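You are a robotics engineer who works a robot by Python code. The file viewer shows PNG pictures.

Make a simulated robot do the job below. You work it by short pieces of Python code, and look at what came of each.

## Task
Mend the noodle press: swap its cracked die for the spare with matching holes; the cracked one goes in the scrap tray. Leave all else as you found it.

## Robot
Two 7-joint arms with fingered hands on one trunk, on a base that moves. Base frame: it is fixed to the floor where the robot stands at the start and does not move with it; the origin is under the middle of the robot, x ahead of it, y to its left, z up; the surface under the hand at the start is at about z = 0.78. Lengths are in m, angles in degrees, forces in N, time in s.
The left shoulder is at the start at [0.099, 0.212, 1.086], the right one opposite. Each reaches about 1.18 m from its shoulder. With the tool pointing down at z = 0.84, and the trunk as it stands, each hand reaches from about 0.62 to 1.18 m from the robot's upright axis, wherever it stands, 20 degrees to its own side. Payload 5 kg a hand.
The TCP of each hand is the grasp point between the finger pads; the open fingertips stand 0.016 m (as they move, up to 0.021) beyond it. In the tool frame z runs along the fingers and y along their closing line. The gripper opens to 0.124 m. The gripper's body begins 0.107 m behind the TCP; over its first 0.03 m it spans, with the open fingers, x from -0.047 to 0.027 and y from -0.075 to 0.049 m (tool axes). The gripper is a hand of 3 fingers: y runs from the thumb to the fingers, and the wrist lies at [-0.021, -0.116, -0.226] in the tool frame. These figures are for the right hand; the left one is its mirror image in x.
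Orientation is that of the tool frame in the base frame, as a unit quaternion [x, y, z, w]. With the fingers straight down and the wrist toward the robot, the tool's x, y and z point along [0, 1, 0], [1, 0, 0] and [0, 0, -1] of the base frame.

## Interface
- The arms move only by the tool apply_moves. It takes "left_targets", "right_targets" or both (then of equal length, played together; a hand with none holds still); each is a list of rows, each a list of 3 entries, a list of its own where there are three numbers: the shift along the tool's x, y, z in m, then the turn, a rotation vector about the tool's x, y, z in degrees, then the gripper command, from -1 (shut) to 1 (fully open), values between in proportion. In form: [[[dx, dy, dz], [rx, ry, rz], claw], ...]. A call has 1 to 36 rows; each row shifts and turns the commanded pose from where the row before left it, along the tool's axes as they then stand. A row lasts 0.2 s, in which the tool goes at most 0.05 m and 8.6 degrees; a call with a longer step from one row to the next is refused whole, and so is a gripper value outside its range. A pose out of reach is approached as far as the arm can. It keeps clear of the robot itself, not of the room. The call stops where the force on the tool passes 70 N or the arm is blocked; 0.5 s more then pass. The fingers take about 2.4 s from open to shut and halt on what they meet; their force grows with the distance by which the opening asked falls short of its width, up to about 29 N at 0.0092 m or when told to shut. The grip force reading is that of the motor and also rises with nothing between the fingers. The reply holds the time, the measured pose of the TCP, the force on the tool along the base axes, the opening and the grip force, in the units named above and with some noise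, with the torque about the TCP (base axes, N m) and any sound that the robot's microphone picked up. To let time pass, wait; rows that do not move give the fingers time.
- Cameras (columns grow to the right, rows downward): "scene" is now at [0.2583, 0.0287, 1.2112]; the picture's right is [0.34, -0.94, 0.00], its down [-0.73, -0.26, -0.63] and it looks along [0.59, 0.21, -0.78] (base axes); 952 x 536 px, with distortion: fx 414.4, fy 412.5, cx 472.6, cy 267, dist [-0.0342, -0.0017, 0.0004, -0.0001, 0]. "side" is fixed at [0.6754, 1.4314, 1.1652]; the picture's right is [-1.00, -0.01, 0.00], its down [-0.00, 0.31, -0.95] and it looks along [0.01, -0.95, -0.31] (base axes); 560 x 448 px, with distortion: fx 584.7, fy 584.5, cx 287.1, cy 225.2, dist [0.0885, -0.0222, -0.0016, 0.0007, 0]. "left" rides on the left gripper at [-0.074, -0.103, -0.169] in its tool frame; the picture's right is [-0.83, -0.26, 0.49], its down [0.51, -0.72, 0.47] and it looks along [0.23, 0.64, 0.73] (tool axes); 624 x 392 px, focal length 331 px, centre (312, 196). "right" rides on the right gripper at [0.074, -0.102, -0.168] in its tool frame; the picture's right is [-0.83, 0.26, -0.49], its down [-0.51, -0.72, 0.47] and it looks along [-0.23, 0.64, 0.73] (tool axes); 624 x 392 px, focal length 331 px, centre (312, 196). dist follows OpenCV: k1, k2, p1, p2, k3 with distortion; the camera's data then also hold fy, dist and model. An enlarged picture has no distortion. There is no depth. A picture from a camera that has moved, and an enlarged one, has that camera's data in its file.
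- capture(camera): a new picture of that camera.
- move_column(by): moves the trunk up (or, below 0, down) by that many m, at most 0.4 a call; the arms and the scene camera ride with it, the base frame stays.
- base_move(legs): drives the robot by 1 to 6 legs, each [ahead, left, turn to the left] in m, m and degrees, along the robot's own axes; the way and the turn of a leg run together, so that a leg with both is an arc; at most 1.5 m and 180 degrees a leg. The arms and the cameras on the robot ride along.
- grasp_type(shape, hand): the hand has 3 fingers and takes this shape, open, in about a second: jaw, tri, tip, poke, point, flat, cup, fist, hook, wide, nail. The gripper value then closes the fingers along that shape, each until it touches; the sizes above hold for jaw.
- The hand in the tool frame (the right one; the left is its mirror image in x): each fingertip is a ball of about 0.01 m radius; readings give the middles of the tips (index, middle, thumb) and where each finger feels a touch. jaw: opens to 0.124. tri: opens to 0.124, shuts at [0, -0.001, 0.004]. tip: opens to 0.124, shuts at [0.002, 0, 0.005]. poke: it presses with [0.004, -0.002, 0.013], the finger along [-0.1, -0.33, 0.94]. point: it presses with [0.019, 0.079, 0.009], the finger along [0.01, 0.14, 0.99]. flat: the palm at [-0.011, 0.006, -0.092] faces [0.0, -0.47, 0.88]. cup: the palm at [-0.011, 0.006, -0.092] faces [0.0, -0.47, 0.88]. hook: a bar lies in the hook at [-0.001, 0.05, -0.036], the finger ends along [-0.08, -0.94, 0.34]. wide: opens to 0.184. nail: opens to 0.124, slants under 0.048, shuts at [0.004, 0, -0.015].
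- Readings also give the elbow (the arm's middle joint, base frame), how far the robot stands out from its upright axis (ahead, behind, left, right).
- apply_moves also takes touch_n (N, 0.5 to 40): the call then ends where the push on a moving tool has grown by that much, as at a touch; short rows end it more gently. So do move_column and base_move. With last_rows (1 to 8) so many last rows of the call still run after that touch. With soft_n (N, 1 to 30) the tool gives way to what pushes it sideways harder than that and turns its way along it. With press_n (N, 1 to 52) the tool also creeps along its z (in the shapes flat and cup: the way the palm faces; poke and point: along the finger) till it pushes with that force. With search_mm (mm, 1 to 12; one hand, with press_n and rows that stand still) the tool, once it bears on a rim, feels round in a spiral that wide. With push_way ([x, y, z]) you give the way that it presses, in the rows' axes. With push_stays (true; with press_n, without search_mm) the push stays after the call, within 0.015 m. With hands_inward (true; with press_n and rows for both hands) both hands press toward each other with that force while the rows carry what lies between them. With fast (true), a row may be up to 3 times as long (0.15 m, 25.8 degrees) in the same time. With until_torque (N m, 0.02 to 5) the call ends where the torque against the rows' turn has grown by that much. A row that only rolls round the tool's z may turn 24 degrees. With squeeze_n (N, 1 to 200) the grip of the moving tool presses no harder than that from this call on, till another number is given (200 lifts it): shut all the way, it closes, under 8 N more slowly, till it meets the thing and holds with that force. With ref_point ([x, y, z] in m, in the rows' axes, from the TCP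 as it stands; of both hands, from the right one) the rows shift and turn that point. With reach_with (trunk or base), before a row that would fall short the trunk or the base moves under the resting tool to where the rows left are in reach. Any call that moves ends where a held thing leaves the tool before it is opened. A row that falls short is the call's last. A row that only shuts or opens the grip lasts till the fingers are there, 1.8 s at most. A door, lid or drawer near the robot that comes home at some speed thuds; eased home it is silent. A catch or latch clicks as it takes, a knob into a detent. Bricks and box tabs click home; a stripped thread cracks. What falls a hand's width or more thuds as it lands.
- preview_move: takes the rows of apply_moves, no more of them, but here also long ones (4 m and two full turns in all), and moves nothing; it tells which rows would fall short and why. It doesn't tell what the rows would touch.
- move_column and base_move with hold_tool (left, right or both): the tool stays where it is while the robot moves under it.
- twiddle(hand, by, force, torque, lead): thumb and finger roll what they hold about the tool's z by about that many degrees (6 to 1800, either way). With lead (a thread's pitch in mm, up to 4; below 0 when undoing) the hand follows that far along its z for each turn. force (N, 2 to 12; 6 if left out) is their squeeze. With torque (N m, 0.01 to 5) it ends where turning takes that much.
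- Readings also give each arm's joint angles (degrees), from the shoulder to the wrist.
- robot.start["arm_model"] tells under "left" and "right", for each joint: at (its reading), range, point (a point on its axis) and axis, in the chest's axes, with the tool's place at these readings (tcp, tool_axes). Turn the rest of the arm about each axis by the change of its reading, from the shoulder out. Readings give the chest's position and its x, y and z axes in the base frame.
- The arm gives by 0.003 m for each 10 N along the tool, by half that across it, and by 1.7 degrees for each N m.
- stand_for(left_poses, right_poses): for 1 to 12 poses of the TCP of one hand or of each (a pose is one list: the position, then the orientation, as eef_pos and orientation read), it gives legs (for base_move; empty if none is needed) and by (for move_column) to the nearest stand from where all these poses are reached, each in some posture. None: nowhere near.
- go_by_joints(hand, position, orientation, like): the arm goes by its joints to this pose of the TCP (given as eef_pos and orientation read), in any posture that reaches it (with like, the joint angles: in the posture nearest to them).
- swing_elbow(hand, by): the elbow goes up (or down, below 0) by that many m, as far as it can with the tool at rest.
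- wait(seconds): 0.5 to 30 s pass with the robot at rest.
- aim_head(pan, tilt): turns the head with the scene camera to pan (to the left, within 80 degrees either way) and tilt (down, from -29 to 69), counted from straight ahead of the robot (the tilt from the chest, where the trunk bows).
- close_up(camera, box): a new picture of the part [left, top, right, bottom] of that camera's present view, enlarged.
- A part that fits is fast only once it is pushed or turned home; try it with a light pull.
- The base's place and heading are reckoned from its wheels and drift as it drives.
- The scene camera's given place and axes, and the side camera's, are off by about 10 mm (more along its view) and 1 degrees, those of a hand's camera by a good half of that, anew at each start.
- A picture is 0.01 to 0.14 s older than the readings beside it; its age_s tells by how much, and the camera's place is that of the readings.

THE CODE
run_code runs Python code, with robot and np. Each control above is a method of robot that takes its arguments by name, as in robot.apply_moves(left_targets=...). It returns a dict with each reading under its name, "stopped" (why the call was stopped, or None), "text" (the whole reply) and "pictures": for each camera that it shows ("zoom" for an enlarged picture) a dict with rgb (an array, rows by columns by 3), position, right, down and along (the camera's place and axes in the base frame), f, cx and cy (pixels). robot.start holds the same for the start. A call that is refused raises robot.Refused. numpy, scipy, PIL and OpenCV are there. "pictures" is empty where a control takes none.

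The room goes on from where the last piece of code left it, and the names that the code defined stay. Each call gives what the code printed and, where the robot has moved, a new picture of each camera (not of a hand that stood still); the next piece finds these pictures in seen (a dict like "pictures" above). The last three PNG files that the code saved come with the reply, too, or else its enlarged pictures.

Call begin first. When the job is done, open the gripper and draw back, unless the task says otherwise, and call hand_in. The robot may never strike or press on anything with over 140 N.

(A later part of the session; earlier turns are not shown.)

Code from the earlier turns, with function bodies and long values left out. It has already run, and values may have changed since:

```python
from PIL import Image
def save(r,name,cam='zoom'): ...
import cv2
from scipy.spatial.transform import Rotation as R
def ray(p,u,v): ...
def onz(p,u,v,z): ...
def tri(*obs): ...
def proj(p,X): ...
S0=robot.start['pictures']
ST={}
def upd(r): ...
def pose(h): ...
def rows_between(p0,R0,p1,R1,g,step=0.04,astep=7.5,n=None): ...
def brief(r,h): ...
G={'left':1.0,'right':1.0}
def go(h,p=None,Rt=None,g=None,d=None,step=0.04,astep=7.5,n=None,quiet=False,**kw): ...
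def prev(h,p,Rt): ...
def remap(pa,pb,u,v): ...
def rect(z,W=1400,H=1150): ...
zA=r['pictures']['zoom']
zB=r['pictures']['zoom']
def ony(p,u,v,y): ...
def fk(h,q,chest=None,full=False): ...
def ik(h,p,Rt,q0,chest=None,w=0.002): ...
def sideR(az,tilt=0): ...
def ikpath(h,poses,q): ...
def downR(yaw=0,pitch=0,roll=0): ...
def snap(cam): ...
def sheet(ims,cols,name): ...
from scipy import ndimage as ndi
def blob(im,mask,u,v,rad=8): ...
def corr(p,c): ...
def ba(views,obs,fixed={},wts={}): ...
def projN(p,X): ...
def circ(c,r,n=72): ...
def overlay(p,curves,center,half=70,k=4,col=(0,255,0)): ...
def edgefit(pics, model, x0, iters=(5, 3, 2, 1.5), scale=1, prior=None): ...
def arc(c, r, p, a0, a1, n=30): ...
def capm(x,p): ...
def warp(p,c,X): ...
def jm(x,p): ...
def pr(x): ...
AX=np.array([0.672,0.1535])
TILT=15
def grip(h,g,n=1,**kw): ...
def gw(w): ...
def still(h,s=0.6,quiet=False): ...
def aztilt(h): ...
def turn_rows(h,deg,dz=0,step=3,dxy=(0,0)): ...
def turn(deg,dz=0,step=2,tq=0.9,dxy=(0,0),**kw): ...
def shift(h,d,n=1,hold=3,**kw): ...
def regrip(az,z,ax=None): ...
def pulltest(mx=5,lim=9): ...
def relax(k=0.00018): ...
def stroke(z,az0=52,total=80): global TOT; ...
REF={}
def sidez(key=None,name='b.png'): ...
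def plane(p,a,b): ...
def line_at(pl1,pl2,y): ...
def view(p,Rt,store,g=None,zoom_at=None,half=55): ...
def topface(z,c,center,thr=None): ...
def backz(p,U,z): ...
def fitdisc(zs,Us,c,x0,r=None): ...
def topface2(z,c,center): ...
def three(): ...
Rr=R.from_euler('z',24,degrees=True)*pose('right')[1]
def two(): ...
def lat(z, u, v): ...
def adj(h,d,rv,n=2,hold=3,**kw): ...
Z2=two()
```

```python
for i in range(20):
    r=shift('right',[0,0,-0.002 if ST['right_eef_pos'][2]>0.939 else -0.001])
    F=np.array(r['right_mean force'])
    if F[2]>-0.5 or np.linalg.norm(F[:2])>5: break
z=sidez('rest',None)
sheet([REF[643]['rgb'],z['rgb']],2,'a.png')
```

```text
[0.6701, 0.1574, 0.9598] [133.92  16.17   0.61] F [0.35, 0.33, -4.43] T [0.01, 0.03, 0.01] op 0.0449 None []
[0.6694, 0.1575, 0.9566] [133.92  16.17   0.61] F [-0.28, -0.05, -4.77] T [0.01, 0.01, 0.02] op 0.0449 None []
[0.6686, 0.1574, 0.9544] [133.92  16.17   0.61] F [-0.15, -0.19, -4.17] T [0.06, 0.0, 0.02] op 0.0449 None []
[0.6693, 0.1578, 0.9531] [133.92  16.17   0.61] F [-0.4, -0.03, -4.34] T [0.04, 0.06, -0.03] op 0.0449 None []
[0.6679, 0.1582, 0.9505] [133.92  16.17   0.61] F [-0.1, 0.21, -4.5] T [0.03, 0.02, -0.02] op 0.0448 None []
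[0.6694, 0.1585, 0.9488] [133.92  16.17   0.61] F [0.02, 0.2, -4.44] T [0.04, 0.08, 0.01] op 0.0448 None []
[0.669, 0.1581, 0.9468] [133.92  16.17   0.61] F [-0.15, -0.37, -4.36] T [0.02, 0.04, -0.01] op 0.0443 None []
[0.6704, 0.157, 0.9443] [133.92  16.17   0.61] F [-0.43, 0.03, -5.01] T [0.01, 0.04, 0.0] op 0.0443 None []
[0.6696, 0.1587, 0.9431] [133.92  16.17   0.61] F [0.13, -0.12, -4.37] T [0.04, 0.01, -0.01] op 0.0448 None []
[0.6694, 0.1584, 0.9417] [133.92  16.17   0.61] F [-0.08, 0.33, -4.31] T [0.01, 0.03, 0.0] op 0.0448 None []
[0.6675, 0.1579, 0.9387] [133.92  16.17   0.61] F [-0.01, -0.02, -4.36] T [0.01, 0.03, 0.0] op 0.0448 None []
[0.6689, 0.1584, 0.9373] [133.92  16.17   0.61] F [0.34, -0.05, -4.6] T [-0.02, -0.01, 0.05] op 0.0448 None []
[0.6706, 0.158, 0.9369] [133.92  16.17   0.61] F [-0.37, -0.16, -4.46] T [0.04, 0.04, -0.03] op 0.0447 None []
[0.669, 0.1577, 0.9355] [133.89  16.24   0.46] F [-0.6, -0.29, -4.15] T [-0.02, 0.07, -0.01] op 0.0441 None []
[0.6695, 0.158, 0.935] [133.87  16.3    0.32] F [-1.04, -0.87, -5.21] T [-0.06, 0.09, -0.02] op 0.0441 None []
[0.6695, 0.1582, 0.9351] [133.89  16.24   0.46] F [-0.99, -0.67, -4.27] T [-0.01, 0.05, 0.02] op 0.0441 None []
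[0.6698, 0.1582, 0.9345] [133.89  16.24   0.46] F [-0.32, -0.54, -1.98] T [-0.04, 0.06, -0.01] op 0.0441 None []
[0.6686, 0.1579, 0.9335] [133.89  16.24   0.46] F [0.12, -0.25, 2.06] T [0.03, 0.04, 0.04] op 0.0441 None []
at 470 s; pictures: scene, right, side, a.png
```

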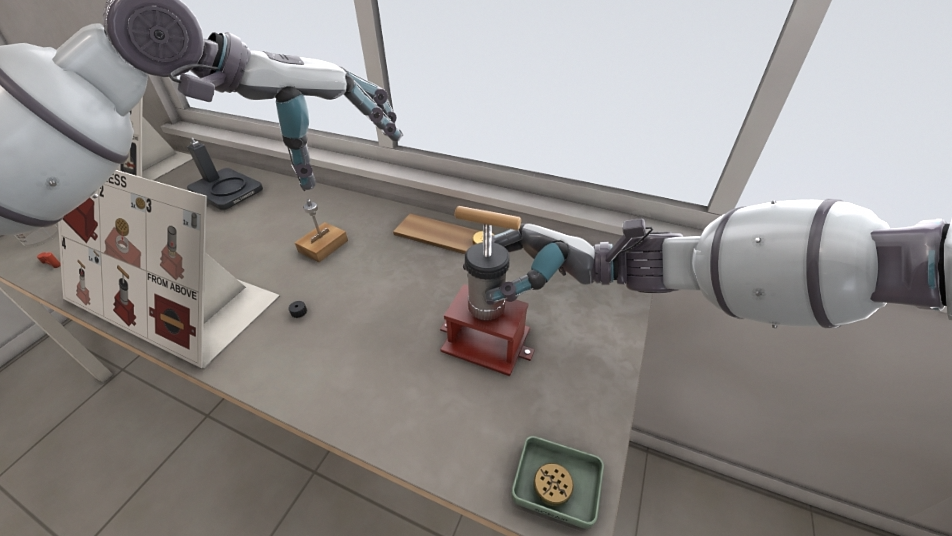

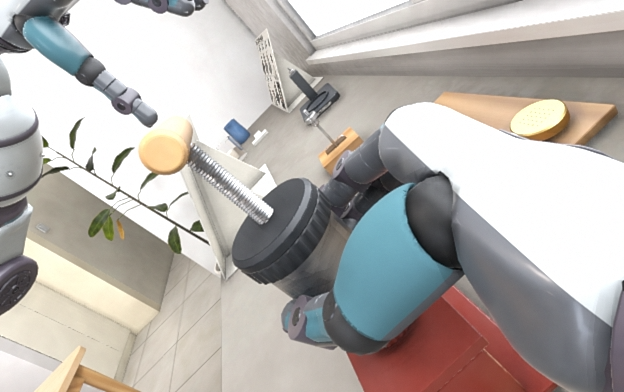

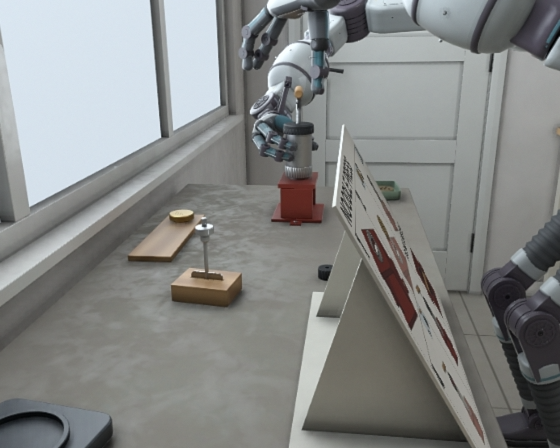

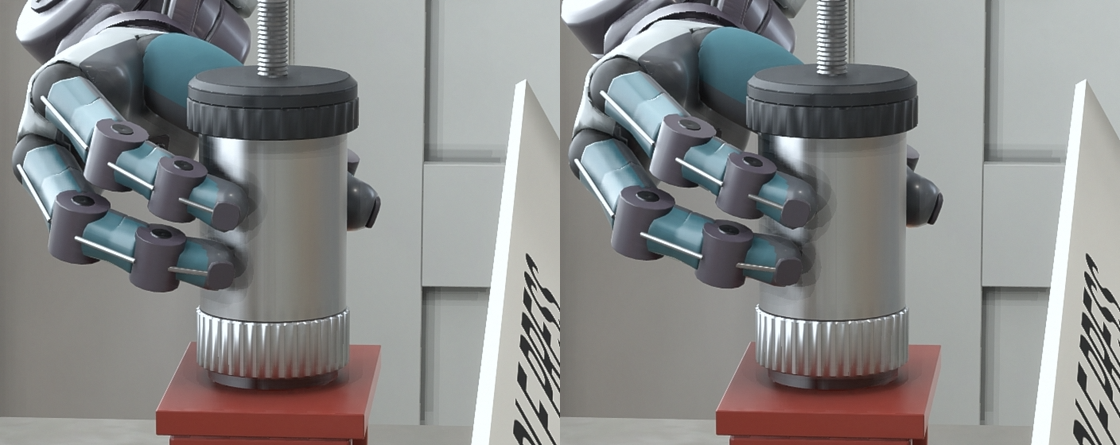

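```python
def capy(z,ref):
    # vertical shift of the cap and collar between two side close-ups, in mm (down is positive)
    a=cv2.cvtColor(z['rgb'],cv2.COLOR_RGB2GRAY).astype(float); b=cv2.cvtColor(ref['rgb'],cv2.COLOR_RGB2GRAY).astype(float)
    def edge(g):
        col=g[110:175,265:285].mean(1); d=np.gradient(ndi.gaussian_filter1d(col,1)); j=d.argmax(); 
        return 110+j+0.5*(d[j-1]-d[j+1])/(d[j-1]-2*d[j]+d[j+1])
    return round((edge(a)-edge(b))*0.41,2)
print({k:capy(REF[k],REF['rest']) for k in (484,564,643)})
IN=0; a0=aztilt('right')[0]
for i in range(8):
    r=turn(-10,dz=-0.0001,step=2,tq=0.35,dxy=relax())
    if r['stopped']: break
IN+=a0-aztilt('right')[0]; print('IN',IN)
z=sidez(None); print('sunk',capy(z,REF['rest']))
```

```text
{484: np.float64(2.06), 564: np.float64(1.36), 643: np.float64(0.66)}
[0.6685, 0.1577, 0.9335] [124.2   15.99   0.56] F [2.05, 0.78, 2.69] T [0.01, 0.02, 0.06] op 0.0441 None []
[0.6706, 0.1577, 0.9331] [114.34  16.24   0.62] F [2.66, 0.87, 3.13] T [-0.03, 0.04, 0.07] op 0.0441 None []
[0.671, 0.1581, 0.9334] [103.99  16.26   0.85] F [3.84, 2.55, 3.52] T [-0.02, 0.08, 0.08] op 0.0448 None []
[0.6705, 0.1584, 0.9339] [94.15 16.12  0.69] F [3.13, 1.9, 3.7] T [-0.01, 0.04, 0.1] op 0.0448 None []
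[0.6726, 0.1593, 0.9326] [84.05 16.09  0.49] F [3.69, 1.51, 3.51] T [0.01, 0.0, 0.05] op 0.0452 None []
[0.6719, 0.1589, 0.9325] [74.43 16.26  0.72] F [5.62, -0.69, 3.66] T [0.0, 0.04, 0.08] op 0.0452 None []
[0.6735, 0.1579, 0.933] [64.22 16.32  0.61] F [6.59, -0.18, 3.49] T [0.03, 0.04, 0.08] op 0.0452 None []
[0.6745, 0.1574, 0.9319] [54.04 16.25  0.75] F [4.28, -0.66, 3.52] T [0.01, 0.02, 0.1] op 0.0451 None []
IN 79.85
sunk 0.56
at 486 s; pictures: scene, right, side, b.png
```

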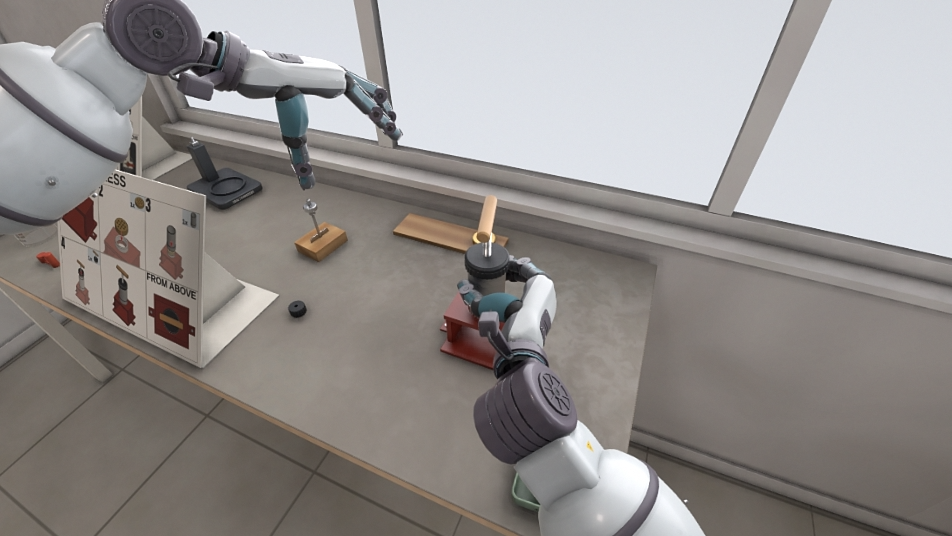

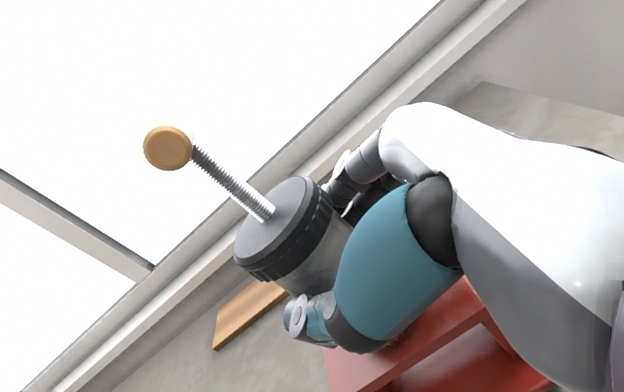

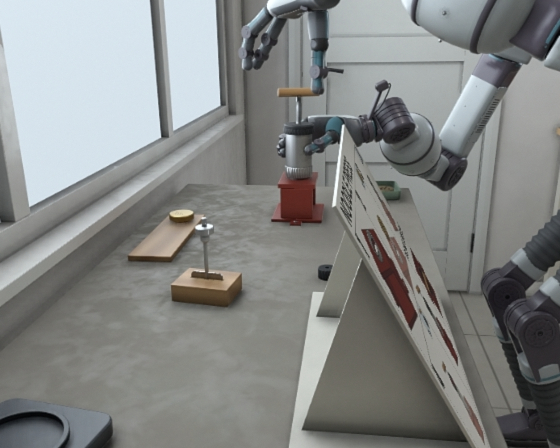

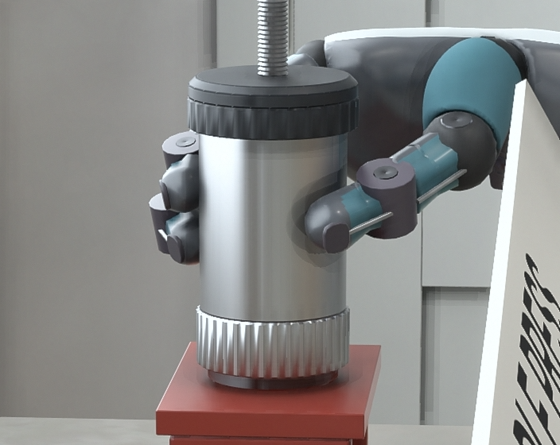

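```python
free=pulltest(mx=6,lim=7.5); print('free',free)
def strokein(z,az0=132,total=80,n=4,tq=0.35):
    global IN
    regrip(az0,z); a0=aztilt('right')[0]
    for i in range(n):
        r=turn(-total/n,dz=-total/n/360*0.003-0.0001,step=3,tq=tq,dxy=relax())
        if r['stopped']: break
    IN+=a0-aztilt('right')[0]; print('IN',IN,'sunk',capy(sidez(None),REF['rest']))
    return r
AXR=np.array([0.6705,0.1560])
if not free:
    for zz in (0.931,0.9305):
        r=strokein(zz)
        if r['stopped']: break
```

```text
[0.6745, 0.1574, 0.9322] [54.03 16.4   0.68] F [4.58, -1.16, 0.29] T [-0.04, -0.03, 0.05] op 0.0451 None []
[0.6757, 0.1587, 0.9329] [53.98 16.3   0.83] F [4.4, -1.55, -1.71] T [-0.02, 0.07, 0.07] op 0.0443 None []
[0.6757, 0.1588, 0.9331] [54.13 16.44  0.55] F [4.15, -1.83, -4.0] T [0.0, 0.06, 0.06] op 0.0443 None []
[0.6758, 0.1588, 0.9333] [54.16 16.52  0.51] F [3.34, -2.17, -5.86] T [0.04, 0.09, 0.04] op 0.0443 None []
[0.6747, 0.1584, 0.9343] [53.88 16.55  0.62] F [2.86, -2.09, -8.69] T [0.08, 0.18, 0.08] op 0.045 None []
[0.6761, 0.1581, 0.9321] [54.13 16.34  1.07] F [5.26, -1.67, 2.68] T [-0.09, -0.04, 0.11] op 0.0455 None []
free False
before [0.6705, 0.1548, 0.9315] [131.8   15.03   0.23] [0.5196, -0.3862, 1.2176] [119.1, 25.0, -124.9, 86.6, 31.3, 38.0, 129.1]
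gripped [0.6708, 0.1575, 0.9307] [131.93  15.1    0.06] [-0.22, 1.7, -0.23] 0.0466 29.1 [[0.0081, 0.0264, 0.0022], [-0.0161, 0.0266, 0.0039], [0.0, -0.0299, 0.0019]]
[0.6709, 0.1573, 0.9316] [112.22  15.23   0.05] F [3.31, 4.27, 0.65] T [-0.01, -0.12, 0.02] op 0.0458 None []
[0.6713, 0.1578, 0.9323] [91.99 15.4   0.19] F [4.99, 3.61, 0.74] T [-0.08, -0.04, 0.05] op 0.0456 None []
[0.6739, 0.1566, 0.9303] [71.96 15.4   0.17] F [7.26, 2.26, 1.6] T [-0.06, -0.08, 0.05] op 0.0455 None []
[0.6753, 0.1572, 0.9304] [52.36 15.49 -0.01] F [7.97, 1.01, 1.46] T [-0.09, -0.07, 0.08] op 0.0453 None []
IN 159.42000000000002 sunk 1.24
before [0.6723, 0.1543, 0.9315] [132.02  15.06  -0.06] [0.5212, -0.3857, 1.2153] [119.2, 24.9, -125.3, 86.3, 31.8, 38.3, 128.9]
gripped [0.6733, 0.1551, 0.9311] [131.86  15.07   0.14] [-0.35, 2.1, -0.02] 0.0477 29.2 [[0.0077, 0.0267, 0.0027], [-0.0163, 0.0267, 0.0042], [0.0, -0.0302, 0.0017]]
[0.6723, 0.1552, 0.9322] [111.89  15.13   0.12] F [3.41, 1.73, 0.29] T [-0.01, -0.01, 0.05] op 0.0468 None []
[0.6729, 0.1544, 0.931] [92.17 15.24  0.23] F [3.53, 0.36, 2.13] T [-0.05, -0.08, 0.06] op 0.0466 None []
[0.6734, 0.1539, 0.931] [72.12 15.59  0.01] F [3.16, -1.78, 1.33] T [-0.02, -0.03, 0.05] op 0.0466 None []
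[0.6742, 0.1529, 0.9305] [51.94 15.48 -0.13] F [1.9, -2.34, 1.28] T [-0.06, -0.07, -0.01] op 0.0466 None []
IN 239.34000000000003 sunk 1.92
at 535 s; pictures: scene, right, side, b.png
```

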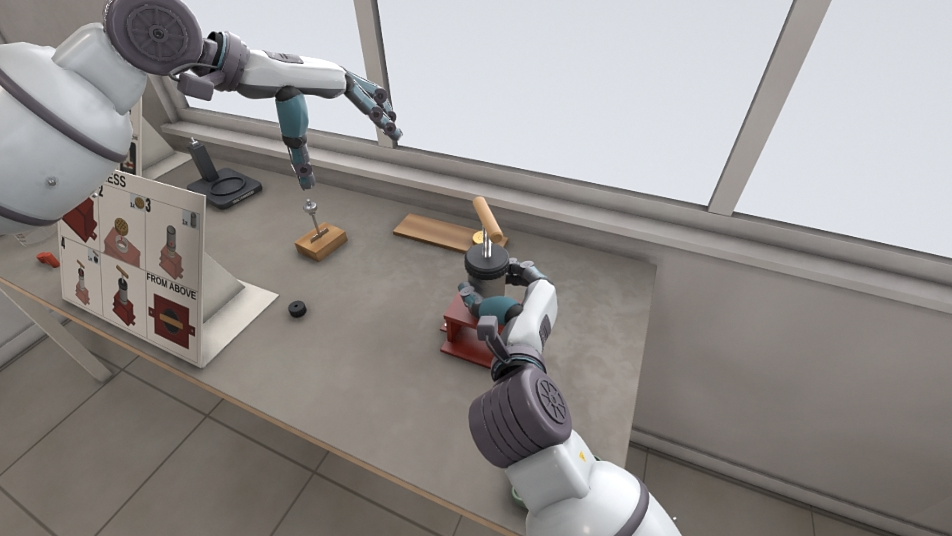

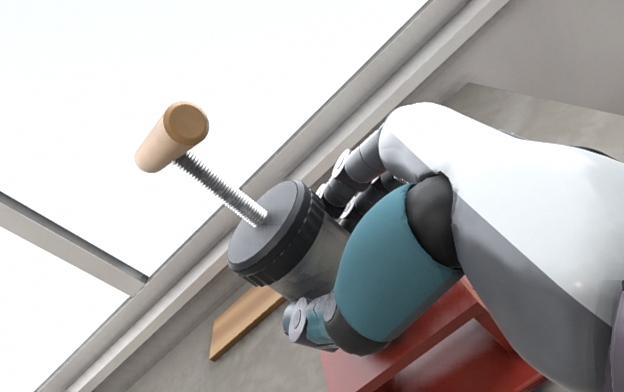

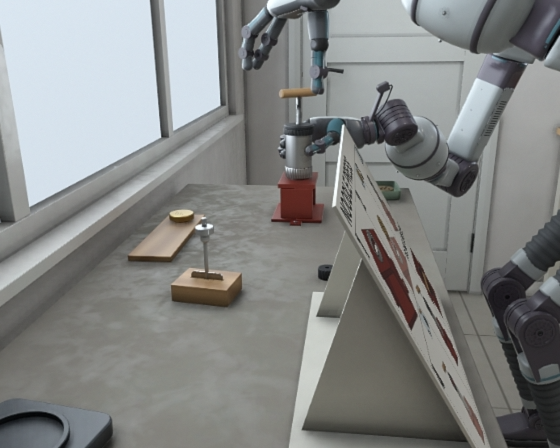

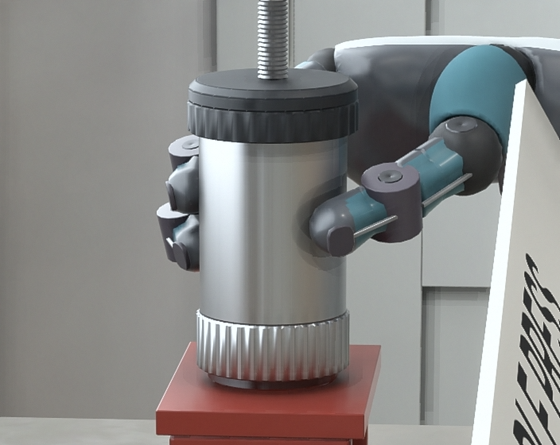

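```python
AXR=np.array([0.671,0.1555])
for zz in (0.930,0.9293,0.9286,0.928,0.9273):
    r=strokein(zz)
    if r['stopped']: break
```

```text
before [0.6715, 0.1556, 0.9315] [132.06  15.16  -0.29] [0.5202, -0.3856, 1.2205] [119.9, 24.7, -125.9, 86.6, 32.3, 38.2, 128.9]
gripped [0.671, 0.1561, 0.9313] [131.95  15.27  -0.32] [-0.51, 0.92, 0.22] 0.0478 29.6 [[0.0078, 0.0276, 0.0019], [-0.0161, 0.027, 0.0043], [0.0, -0.0301, 0.0017]]
[0.6717, 0.1565, 0.9311] [112.25  15.24  -0.24] F [0.17, 3.29, 0.04] T [-0.06, -0.06, 0.08] op 0.0471 None []
[0.6728, 0.1577, 0.9295] [92.13 15.16 -0.51] F [3.9, 4.63, 1.08] T [-0.08, -0.01, 0.04] op 0.0469 None []
[0.6743, 0.1556, 0.9309] [72.29 15.31 -0.41] F [5.71, 4.12, 0.21] T [-0.06, -0.05, 0.06] op 0.0469 None []
[0.675, 0.1551, 0.93] [52.08 15.41 -0.48] F [3.4, 1.5, 2.71] T [-0.2, -0.07, 0.01] op 0.0456 None []
IN 319.21000000000004 sunk 2.63
before [0.6707, 0.1552, 0.9276] [131.87  14.85   0.23] [0.5212, -0.3834, 1.2203] [118.9, 24.8, -125.5, 86.4, 32.6, 38.4, 127.8]
gripped [0.6699, 0.1557, 0.9296] [131.92  15.06   0.32] [-0.57, 1.62, 0.06] 0.0471 28.8 [[0.0078, 0.0273, 0.0029], [-0.0164, 0.0279, 0.003], [-0.0003, -0.0285, 0.0025]]
[0.67, 0.157, 0.9297] [112.26  15.27   0.16] F [2.75, 2.63, 0.22] T [0.0, -0.05, 0.06] op 0.0468 None []
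[0.671, 0.1559, 0.9279] [92.01 15.29  0.31] F [4.89, 2.29, 1.34] T [0.0, -0.01, 0.05] op 0.0468 None []
[0.6728, 0.1556, 0.9274] [72.12 15.58  0.12] F [4.92, 2.26, 1.73] T [0.01, -0.05, 0.08] op 0.0465 None []
[0.6735, 0.1545, 0.9264] [51.78 15.27 -0.  ] F [3.91, 0.26, 1.03] T [-0.07, -0.05, 0.03] op 0.0464 None []
IN 399.35 sunk 3.35
before [0.6702, 0.1556, 0.929] [132.02  14.89  -0.31] [0.5234, -0.3807, 1.2224] [120.1, 24.4, -126.8, 86.6, 33.8, 38.9, 127.7]
gripped [0.67, 0.1561, 0.9289] [132.17  14.9   -0.33] [1.21, 1.69, 0.2] 0.0476 28.4 [[0.0087, 0.0284, 0.0026], [-0.0162, 0.0275, 0.004], [-0.0002, -0.0285, 0.0033]]
[0.6701, 0.1563, 0.9292] [111.85  15.31  -0.15] F [2.08, 3.8, 0.38] T [0.0, -0.02, 0.02] op 0.0475 None []
[0.6714, 0.1571, 0.9298] [92.24 15.33 -0.13] F [3.01, 4.22, 0.57] T [-0.06, -0.08, 0.04] op 0.0472 None []
[0.6725, 0.1558, 0.9289] [72.33 15.27 -0.3 ] F [3.72, 3.54, 2.55] T [-0.11, 0.05, 0.03] op 0.0462 None []
[0.6745, 0.1553, 0.9283] [51.85 15.08 -0.01] F [4.72, 3.86, 1.92] T [-0.15, -0.1, 0.04] op 0.0463 None []
IN 479.67 sunk 4.01
before [0.671, 0.1565, 0.9274] [131.69  15.02  -0.31] [0.5198, -0.3862, 1.2166] [119.2, 24.6, -125.5, 86.3, 32.2, 38.1, 128.7]
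gripped [0.6708, 0.1578, 0.928] [131.81  15.05  -0.21] [0.31, 1.94, 0.2] 0.0456 29.0 [[0.008, 0.0241, 0.0031], [-0.0156, 0.0265, 0.003], [-0.0001, -0.0315, 0.0021]]
[0.6727, 0.1582, 0.9293] [111.94  15.15  -0.36] F [3.64, 3.81, 0.86] T [0.04, -0.1, 0.07] op 0.045 None []
[0.6739, 0.1565, 0.9285] [91.75 15.23 -0.29] F [4.43, 0.33, 0.83] T [0.03, -0.04, 0.1] op 0.0447 None []
[0.6748, 0.1551, 0.9276] [71.99 15.15 -0.16] F [6.48, -1.37, 1.88] T [-0.02, -0.02, 0.05] op 0.0444 None []
[0.6751, 0.155, 0.9274] [51.75 15.34 -0.22] F [4.73, -3.4, 1.32] T [-0.03, -0.05, 0.09] op 0.0444 None []
IN 559.73 sunk 4.78
before [0.6716, 0.1562, 0.9286] [132.08  14.7    0.13] [0.5213, -0.3818, 1.2175] [119.2, 24.4, -125.9, 85.9, 32.8, 39.0, 128.1]
gripped [0.6715, 0.1566, 0.9284] [132.2   14.77  -0.03] [-0.21, 0.73, -0.08] 0.0466 28.5 [[0.0074, 0.0241, 0.0027], [-0.0153, 0.0262, 0.0053], [-0.0009, -0.0313, 0.0035]]
[0.6721, 0.1564, 0.9283] [112.32  15.2   -0.19] F [3.33, 1.77, 0.53] T [0.02, -0.08, 0.02] op 0.0458 None []
[0.672, 0.157, 0.9267] [92.17 15.06 -0.17] F [2.08, 0.19, 0.72] T [-0.04, -0.02, 0.06] op 0.0455 None []
[0.6741, 0.1559, 0.9265] [71.69 15.11 -0.19] F [4.75, 0.19, 0.5] T [-0.08, 0.01, 0.03] op 0.0452 None []
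[0.6746, 0.1557, 0.9263] [52.01 14.94 -0.15] F [4.42, -1.66, 0.81] T [-0.08, -0.02, 0.04] op 0.0452 None []
IN 639.9200000000001 sunk 5.48
at 631 s; pictures: scene, right, side, b.png
```

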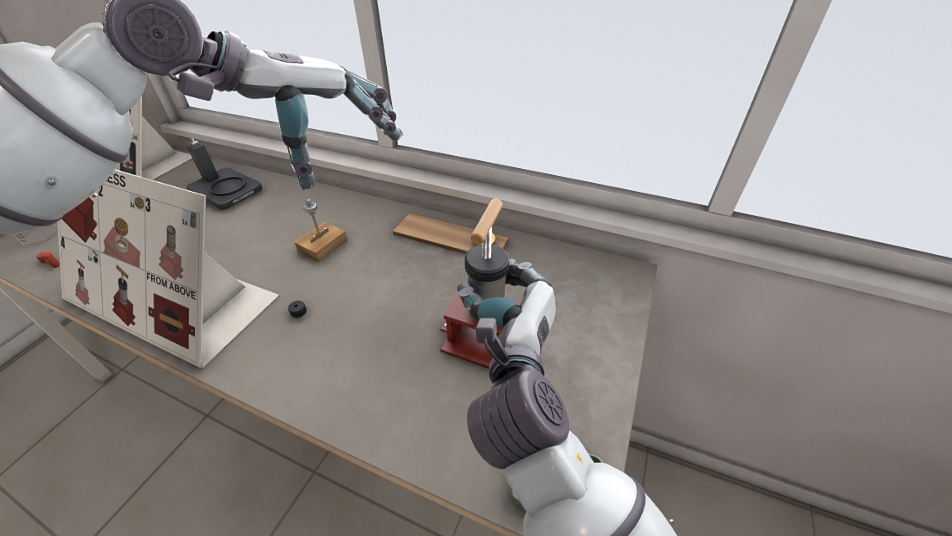

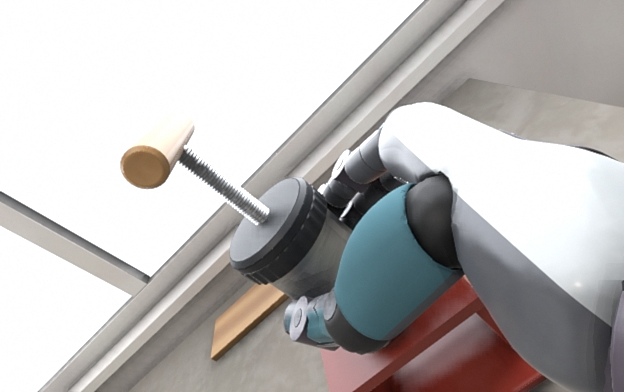

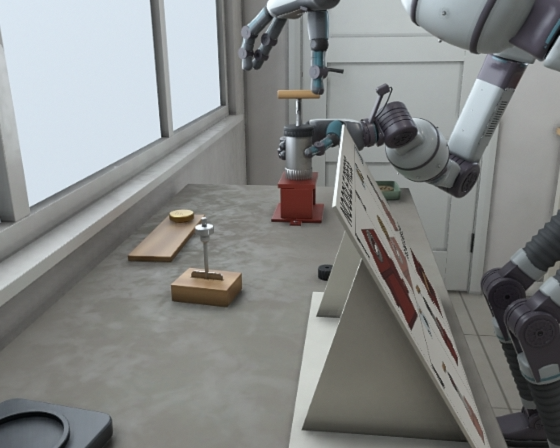

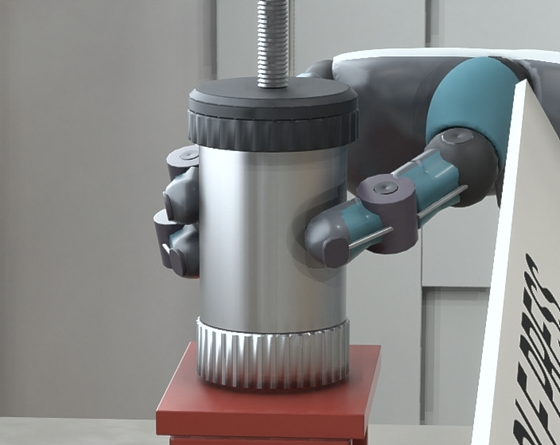

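```python
r=strokein(0.9268,az0=125,total=40,n=2)
regrip(120,0.9265); a0=aztilt('right')[0]
for i in range(11):
    r=turn(-4,dz=-0.00005,step=1.5,tq=0.5,dxy=relax(0.0001))
    print('   IN',round(IN+a0-aztilt('right')[0],1))
    if r['stopped'] or r['right_wrist_torque'][2]>0.42: break
print('sunk',capy(sidez(None),REF['rest']))
r=robot.close_up(camera='side',box=[230,80,370,230]); 
sheet([zB['rgb'],r['pictures']['zoom']['rgb']],2,'a.png')
```

```text
before [0.6705, 0.156, 0.9267] [125.05  14.5   -0.24] [0.5064, -0.4156, 1.1913] [115.9, 28.8, -120.5, 91.6, 35.0, 29.1, 124.5]
gripped [0.6709, 0.157, 0.928] [125.09  14.35   0.04] [-0.07, 2.73, 0.36] 0.0451 29.4 [[0.0067, 0.025, 0.0034], [-0.0155, 0.0271, 0.0035], [-0.0007, -0.03, 0.0021]]
[0.6706, 0.1599, 0.9281] [105.3   14.84   0.39] F [4.76, 4.67, 1.56] T [-0.07, -0.06, 0.02] op 0.0442 None []
[0.6725, 0.1606, 0.9268] [85.33 14.78  0.09] F [8.8, 4.91, 1.24] T [0.02, 0.05, 0.14] op 0.0442 None []
IN 679.6800000000001 sunk 5.81
before [0.6712, 0.1552, 0.9263] [120.08  15.01  -0.17] [0.4999, -0.4337, 1.1854] [114.6, 31.1, -118.3, 95.3, 41.1, 22.7, 117.7]
gripped [0.6706, 0.1572, 0.9256] [119.99  15.04  -0.04] [0.68, 2.0, 0.01] 0.0464 29.0 [[0.0075, 0.0261, 0.0041], [-0.0159, 0.0268, 0.0048], [0.0002, -0.0301, 0.0015]]
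[0.6707, 0.1571, 0.9257] [116.5   15.16   0.21] F [1.07, 2.51, 0.26] T [-0.06, -0.03, 0.06] op 0.0461 None []
   IN 683.2
[0.6709, 0.1571, 0.9255] [112.22  15.23   0.05] F [1.74, 1.76, 2.28] T [0.04, -0.06, 0.02] op 0.0461 None []
   IN 687.4
[0.6706, 0.1562, 0.9263] [108.08  15.34   0.18] F [1.9, 1.31, 1.25] T [0.01, -0.05, 0.07] op 0.0457 None []
   IN 691.6
[0.6711, 0.1564, 0.9263] [104.34  15.37   0.21] F [-0.04, -0.58, 0.18] T [-0.02, 0.02, 0.01] op 0.0457 None []
   IN 695.3
[0.6719, 0.1563, 0.9266] [100.01  15.28  -0.01] F [1.52, 0.83, -0.04] T [0.01, -0.01, 0.07] op 0.0458 None []
   IN 699.7
[0.6721, 0.1563, 0.9266] [96.2  15.14  0.04] F [2.38, 1.05, 1.17] T [0.03, -0.07, 0.05] op 0.0458 None []
   IN 703.5
[0.6723, 0.1562, 0.9267] [92.09 15.18  0.07] F [1.97, 0.53, 0.18] T [0.01, 0.0, 0.05] op 0.0458 None []
   IN 707.6
[0.6729, 0.1569, 0.9263] [87.99 15.11  0.09] F [2.13, -0.07, 0.67] T [0.0, -0.05, 0.04] op 0.0458 None []
   IN 711.7
[0.6732, 0.1567, 0.9263] [84.01 15.06  0.21] F [2.26, 0.94, 0.1] T [0.02, -0.07, 0.03] op 0.0458 None []
   IN 715.7
[0.6746, 0.1561, 0.9244] [80.1  15.17 -0.01] F [0.62, 0.51, -0.16] T [0.04, -0.04, 0.07] op 0.0458 None []
   IN 719.6
[0.6744, 0.1561, 0.9241] [76.16 15.1   0.04] F [1.43, -1.01, -0.07] T [0.0, 0.03, 0.1] op 0.0456 None []
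   IN 723.5
sunk 6.2
at 673 s; pictures: scene, right, side, b.png, a.png
```

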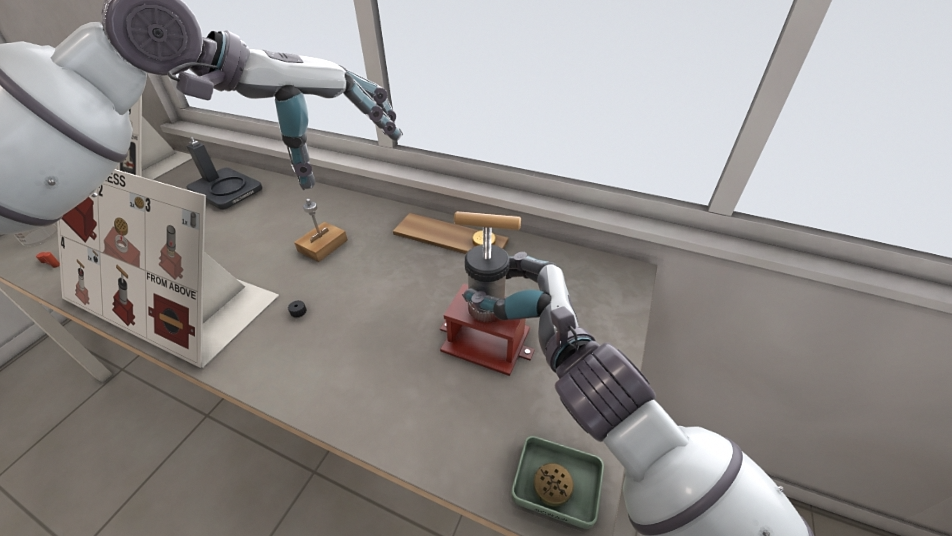

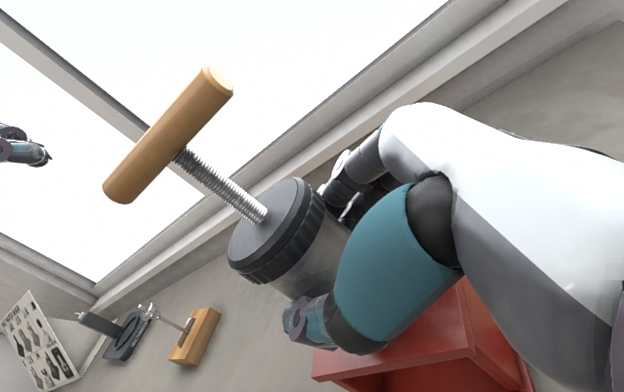

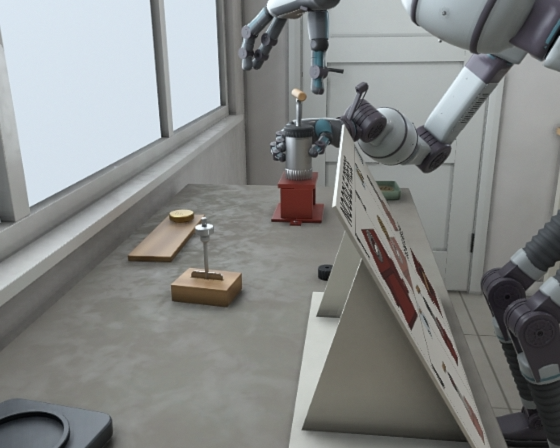

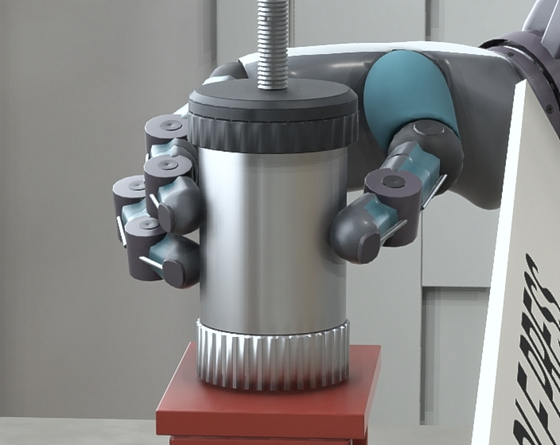

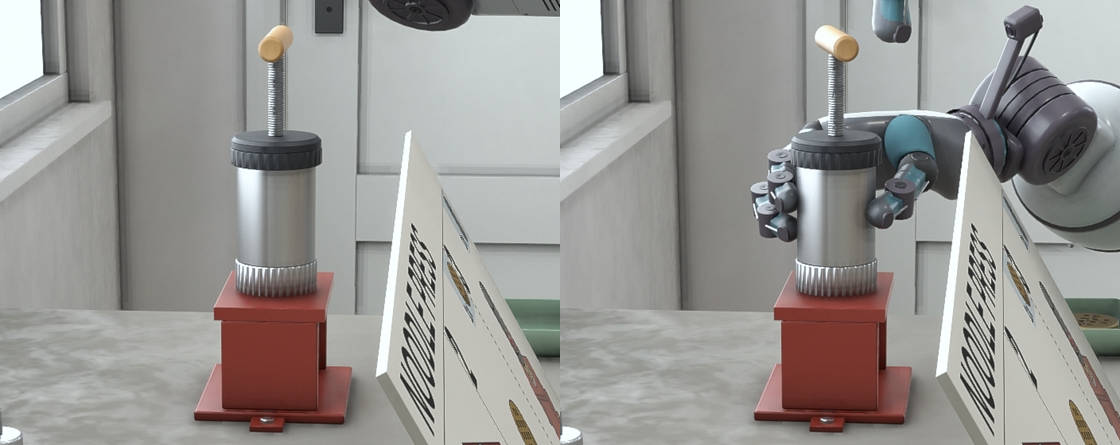

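```python
def meanT(n=4):
    T=[]
    for i in range(n): T.append(upd(robot.wait(seconds=0.5))['right_wrist_torque'][2])
    return float(np.mean(T))
for i in range(9):
    r=turn(-3,dz=0,step=1.0,tq=0.5,dxy=relax(0.0001))
    t=meanT(2); print('   IN',round(IN+a0-aztilt('right')[0],1),'T',round(t,2))
    if r['stopped'] or t>0.42: break
print('sunk',capy(sidez(None),REF['rest']))
r=robot.close_up(camera='side',box=[230,80,370,230]); 
sheet([zB['rgb'],r['pictures']['zoom']['rgb']],2,'a.png')
```

```text
[0.6744, 0.156, 0.9242] [73.17 15.11 -0.09] F [0.09, -0.33, 0.03] T [0.0, 0.03, 0.16] op 0.0452 None []
   IN 726.5 T 0.12
[0.6746, 0.156, 0.9243] [70.07 15.24 -0.06] F [-0.29, -0.33, 0.34] T [0.02, -0.07, 0.17] op 0.0452 None []
   IN 729.5 T 0.15
[0.6747, 0.1559, 0.9242] [67.51 15.14  0.14] F [-0.04, -1.48, 0.18] T [0.0, -0.1, 0.22] op 0.0449 None []
   IN 732.2 T 0.2
[0.6748, 0.156, 0.9242] [64.53 15.23  0.38] F [1.25, -2.94, 0.19] T [-0.03, -0.04, 0.24] op 0.0449 None []
   IN 735.1 T 0.25
[0.6748, 0.1558, 0.9243] [61.34 15.2   0.15] F [3.6, -0.8, -0.12] T [-0.01, -0.13, 0.28] op 0.0449 None []
   IN 738.3 T 0.29
[0.6749, 0.1559, 0.9242] [58.74 15.12  0.35] F [3.33, -2.13, 0.4] T [0.02, -0.08, 0.34] op 0.0449 None []
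   IN 740.9 T 0.32
[0.6747, 0.1559, 0.9252] [55.39 15.1   0.25] F [1.55, -2.01, -0.02] T [-0.02, -0.06, 0.35] op 0.0451 None []
   IN 744.3 T 0.33
[0.6748, 0.1558, 0.925] [52.63 15.3   0.32] F [2.32, -1.33, -0.05] T [-0.03, -0.1, 0.33] op 0.0451 None []
   IN 747.0 T 0.34
[0.6751, 0.1556, 0.9251] [49.48 15.27  0.31] F [-0.32, -1.41, 0.39] T [-0.05, -0.06, 0.45] op 0.0451 None []
   IN 750.2 T 0.4
sunk 6.4
at 696 s; pictures: scene, right, side, b.png, a.png
```

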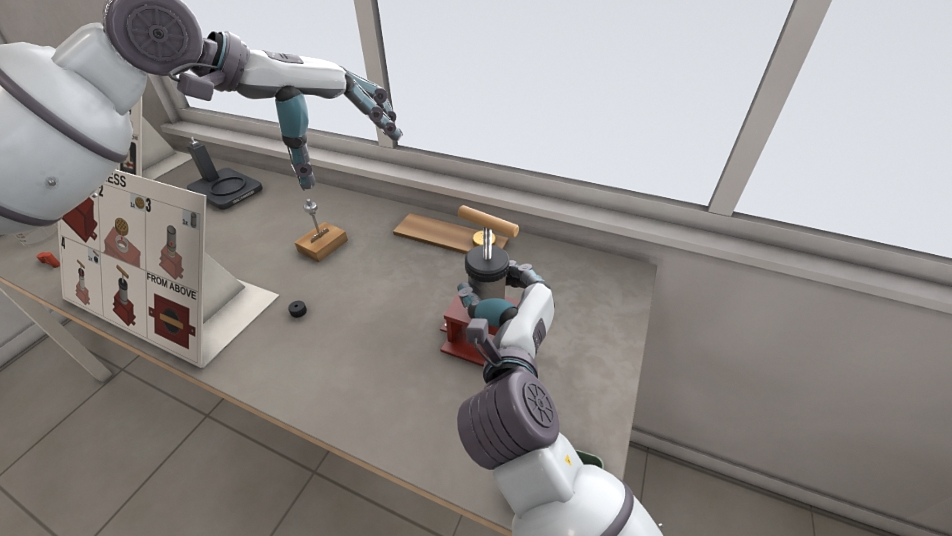

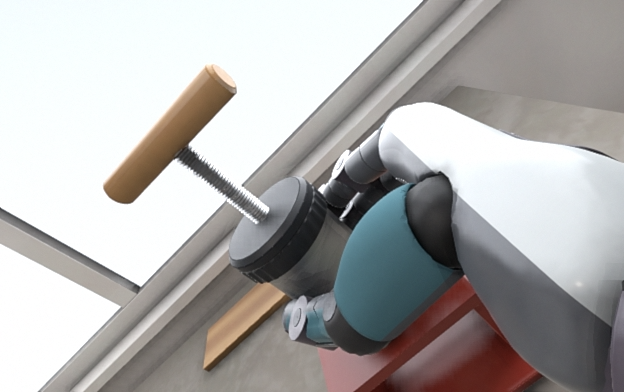

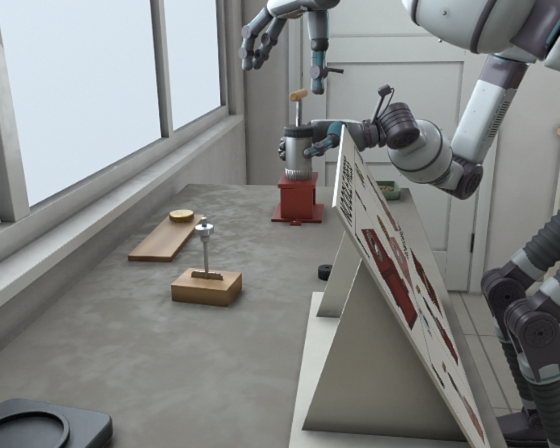

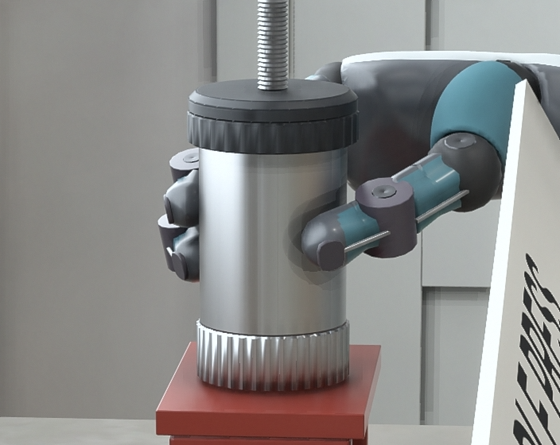

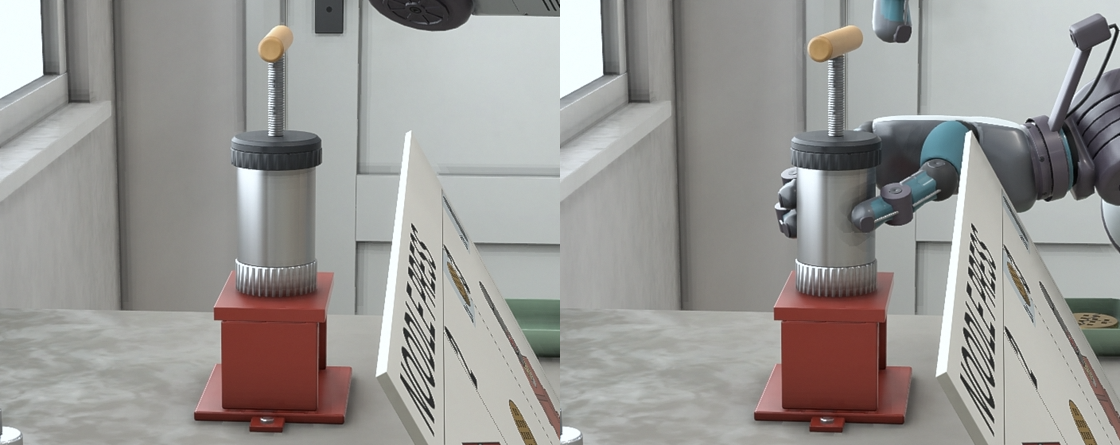

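```python
for i in range(2):
    r=turn(-2,dz=0,step=0.7,tq=0.2)
    t=meanT(4); print('   IN',round(IN+a0-aztilt('right')[0],1),'T',round(t,2))
    if r['stopped'] or t>0.45: break
print(r['text'][-400:])
print('sunk',capy(sidez(None),REF['rest']))
```

```text
[0.6752, 0.1558, 0.9249] [49.21 15.15  0.48] F [0.6, -0.6, 0.5] T [-0.06, -0.11, 0.31] op 0.0452 stopped in row 4 (right hand): the torque grew by the amount asked; the commanded pose is now the measured one []
   IN 750.5 T 0.29
runk travel left (down, up): [-0.423, 0.14]
robot x, y, heading: [-0.0014, 0.0004, 0.0]
stands out: [0.784, 0.262, 0.748, 0.35]
chest position: [0.0563, -0.0005, 1.2381]
chest axes: [[0.8827, 0.0003, -0.4699], [-0.0001, 1.0, 0.0005], [0.4699, -0.0004, 0.8827]]
head pan, tilt: [18.0, 42.1]
stopped in row 4 (right hand): the torque grew by the amount asked; the commanded pose is now the measured one
sunk 6.4
at 701 s; pictures: scene, side, b.png
```

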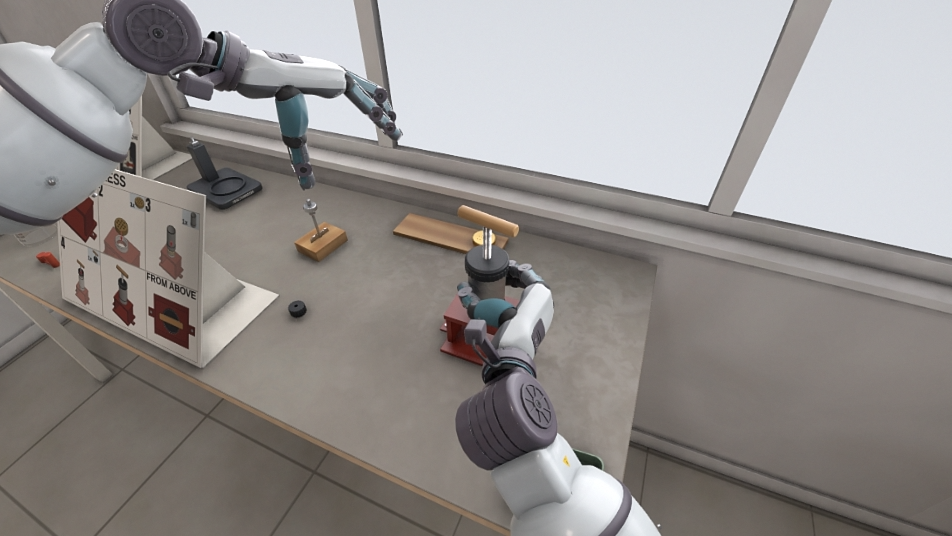

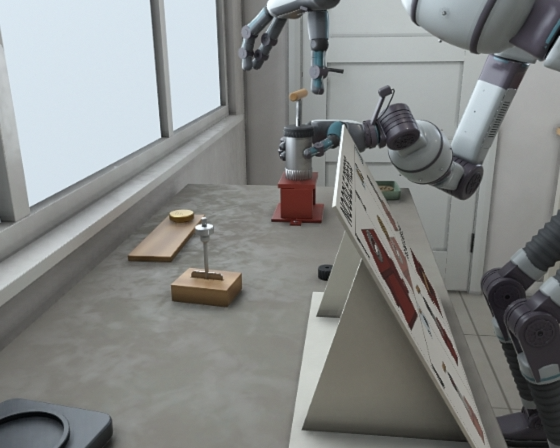

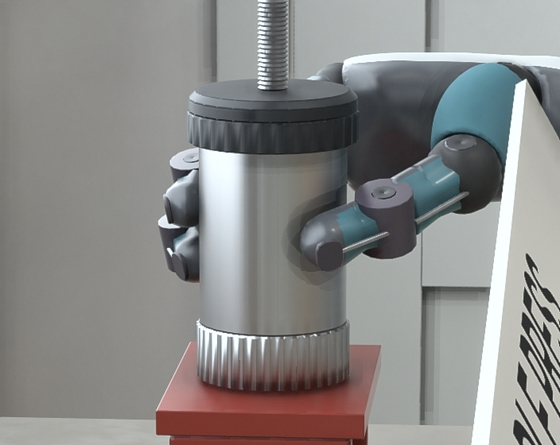

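```python
print('free',pulltest(mx=5,lim=8))
grip('right',gw(0.085),3); grip('right',1.0,2)
r=go('right',np.r_[AXR,0.927],sideR(90,TILT),astep=6)
r=go('right',[0.672,0.03,0.965],sideR(90,TILT),step=0.02)
r=go('right',[0.64,-0.15,1.10],sideR(90,TILT),step=0.03)
r=go('left',[0.66,0.38,1.20],downR(-20,5),step=0.03)
upd(robot.wait(seconds=2))
r=robot.close_up(camera='side',box=[230,80,370,230]); 
sheet([zB['rgb'],r['pictures']['zoom']['rgb']],2,'a.png')
r=robot.close_up(camera='scene',box=[380,190,680,535]); save(r,'b.png')
sheet([S0['side']['rgb'],snap('side')['rgb']],2,'c.png')
```

```text
[0.6759, 0.1554, 0.925] [49.18 15.23  0.27] F [3.47, -1.46, 0.03] T [0.05, 0.0, 0.29] op 0.046 None []
[0.6759, 0.1555, 0.9253] [49.1  15.2   0.21] F [2.58, -2.55, -2.46] T [0.07, 0.03, 0.28] op 0.046 None []
[0.6755, 0.1557, 0.9268] [49.13 15.24 -0.09] F [1.46, -1.12, -6.89] T [0.1, 0.12, 0.25] op 0.0462 None []
[0.6765, 0.1552, 0.9264] [49.16 15.32 -0.12] F [-0.55, -1.71, -13.89] T [0.2, 0.27, 0.22] op 0.0458 None []
[0.6747, 0.156, 0.9262] [48.9  15.06  0.12] F [1.14, 0.32, 0.05] T [0.05, 0.07, 0.17] op 0.0455 None []
free False
t 717.4 stop None right [0.6716, 0.1565, 0.9278] [0.563, 0.559, 0.43, -0.432] F [-0.6, 0.6, -0.4] T [0.05, 0.0, -0.03] op 0.117 gf 0.0 elb [0.3431, -0.4537, 0.9119] j [66.3, 34.1, -62.0, 113.2, 19.1, -25.2, 112.1]
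t 719.3 stop None right [0.6716, 0.03, 0.9642] [0.56, 0.562, 0.431, -0.429] F [0.9, 0.0, -0.5] T [-0.03, 0.04, 0.02] op 0.117 gf 0.1 elb [0.3078, -0.5651, 0.998] j [71.1, 50.7, -63.4, 118.6, 29.9, -16.7, 111.2]
t 722.0 stop None right [0.6416, -0.1492, 1.1013] [0.56, 0.562, 0.431, -0.429] F [0.4, -0.4, 0.0] T [0.02, 0.03, 0.03] op 0.117 gf 0.1 elb [0.2212, -0.6675, 1.2668] j [141.5, 75.2, -129.2, 125.3, 53.9, 5.8, 111.4]
t 723.4 stop None left [0.6597, 0.3791, 1.2013] [0.819, 0.572, 0.023, 0.038] F [0.2, -1.0, 0.7] T [0.0, -0.02, 0.02] op 0.1173 gf 0.1 elb [0.251, 0.6514, 1.1504] j [83.5, 67.9, -22.3, 115.1, 79.8, -86.9, 16.4]
at 726 s; pictures: scene, right, left, side, a.png, b.png, c.png
```

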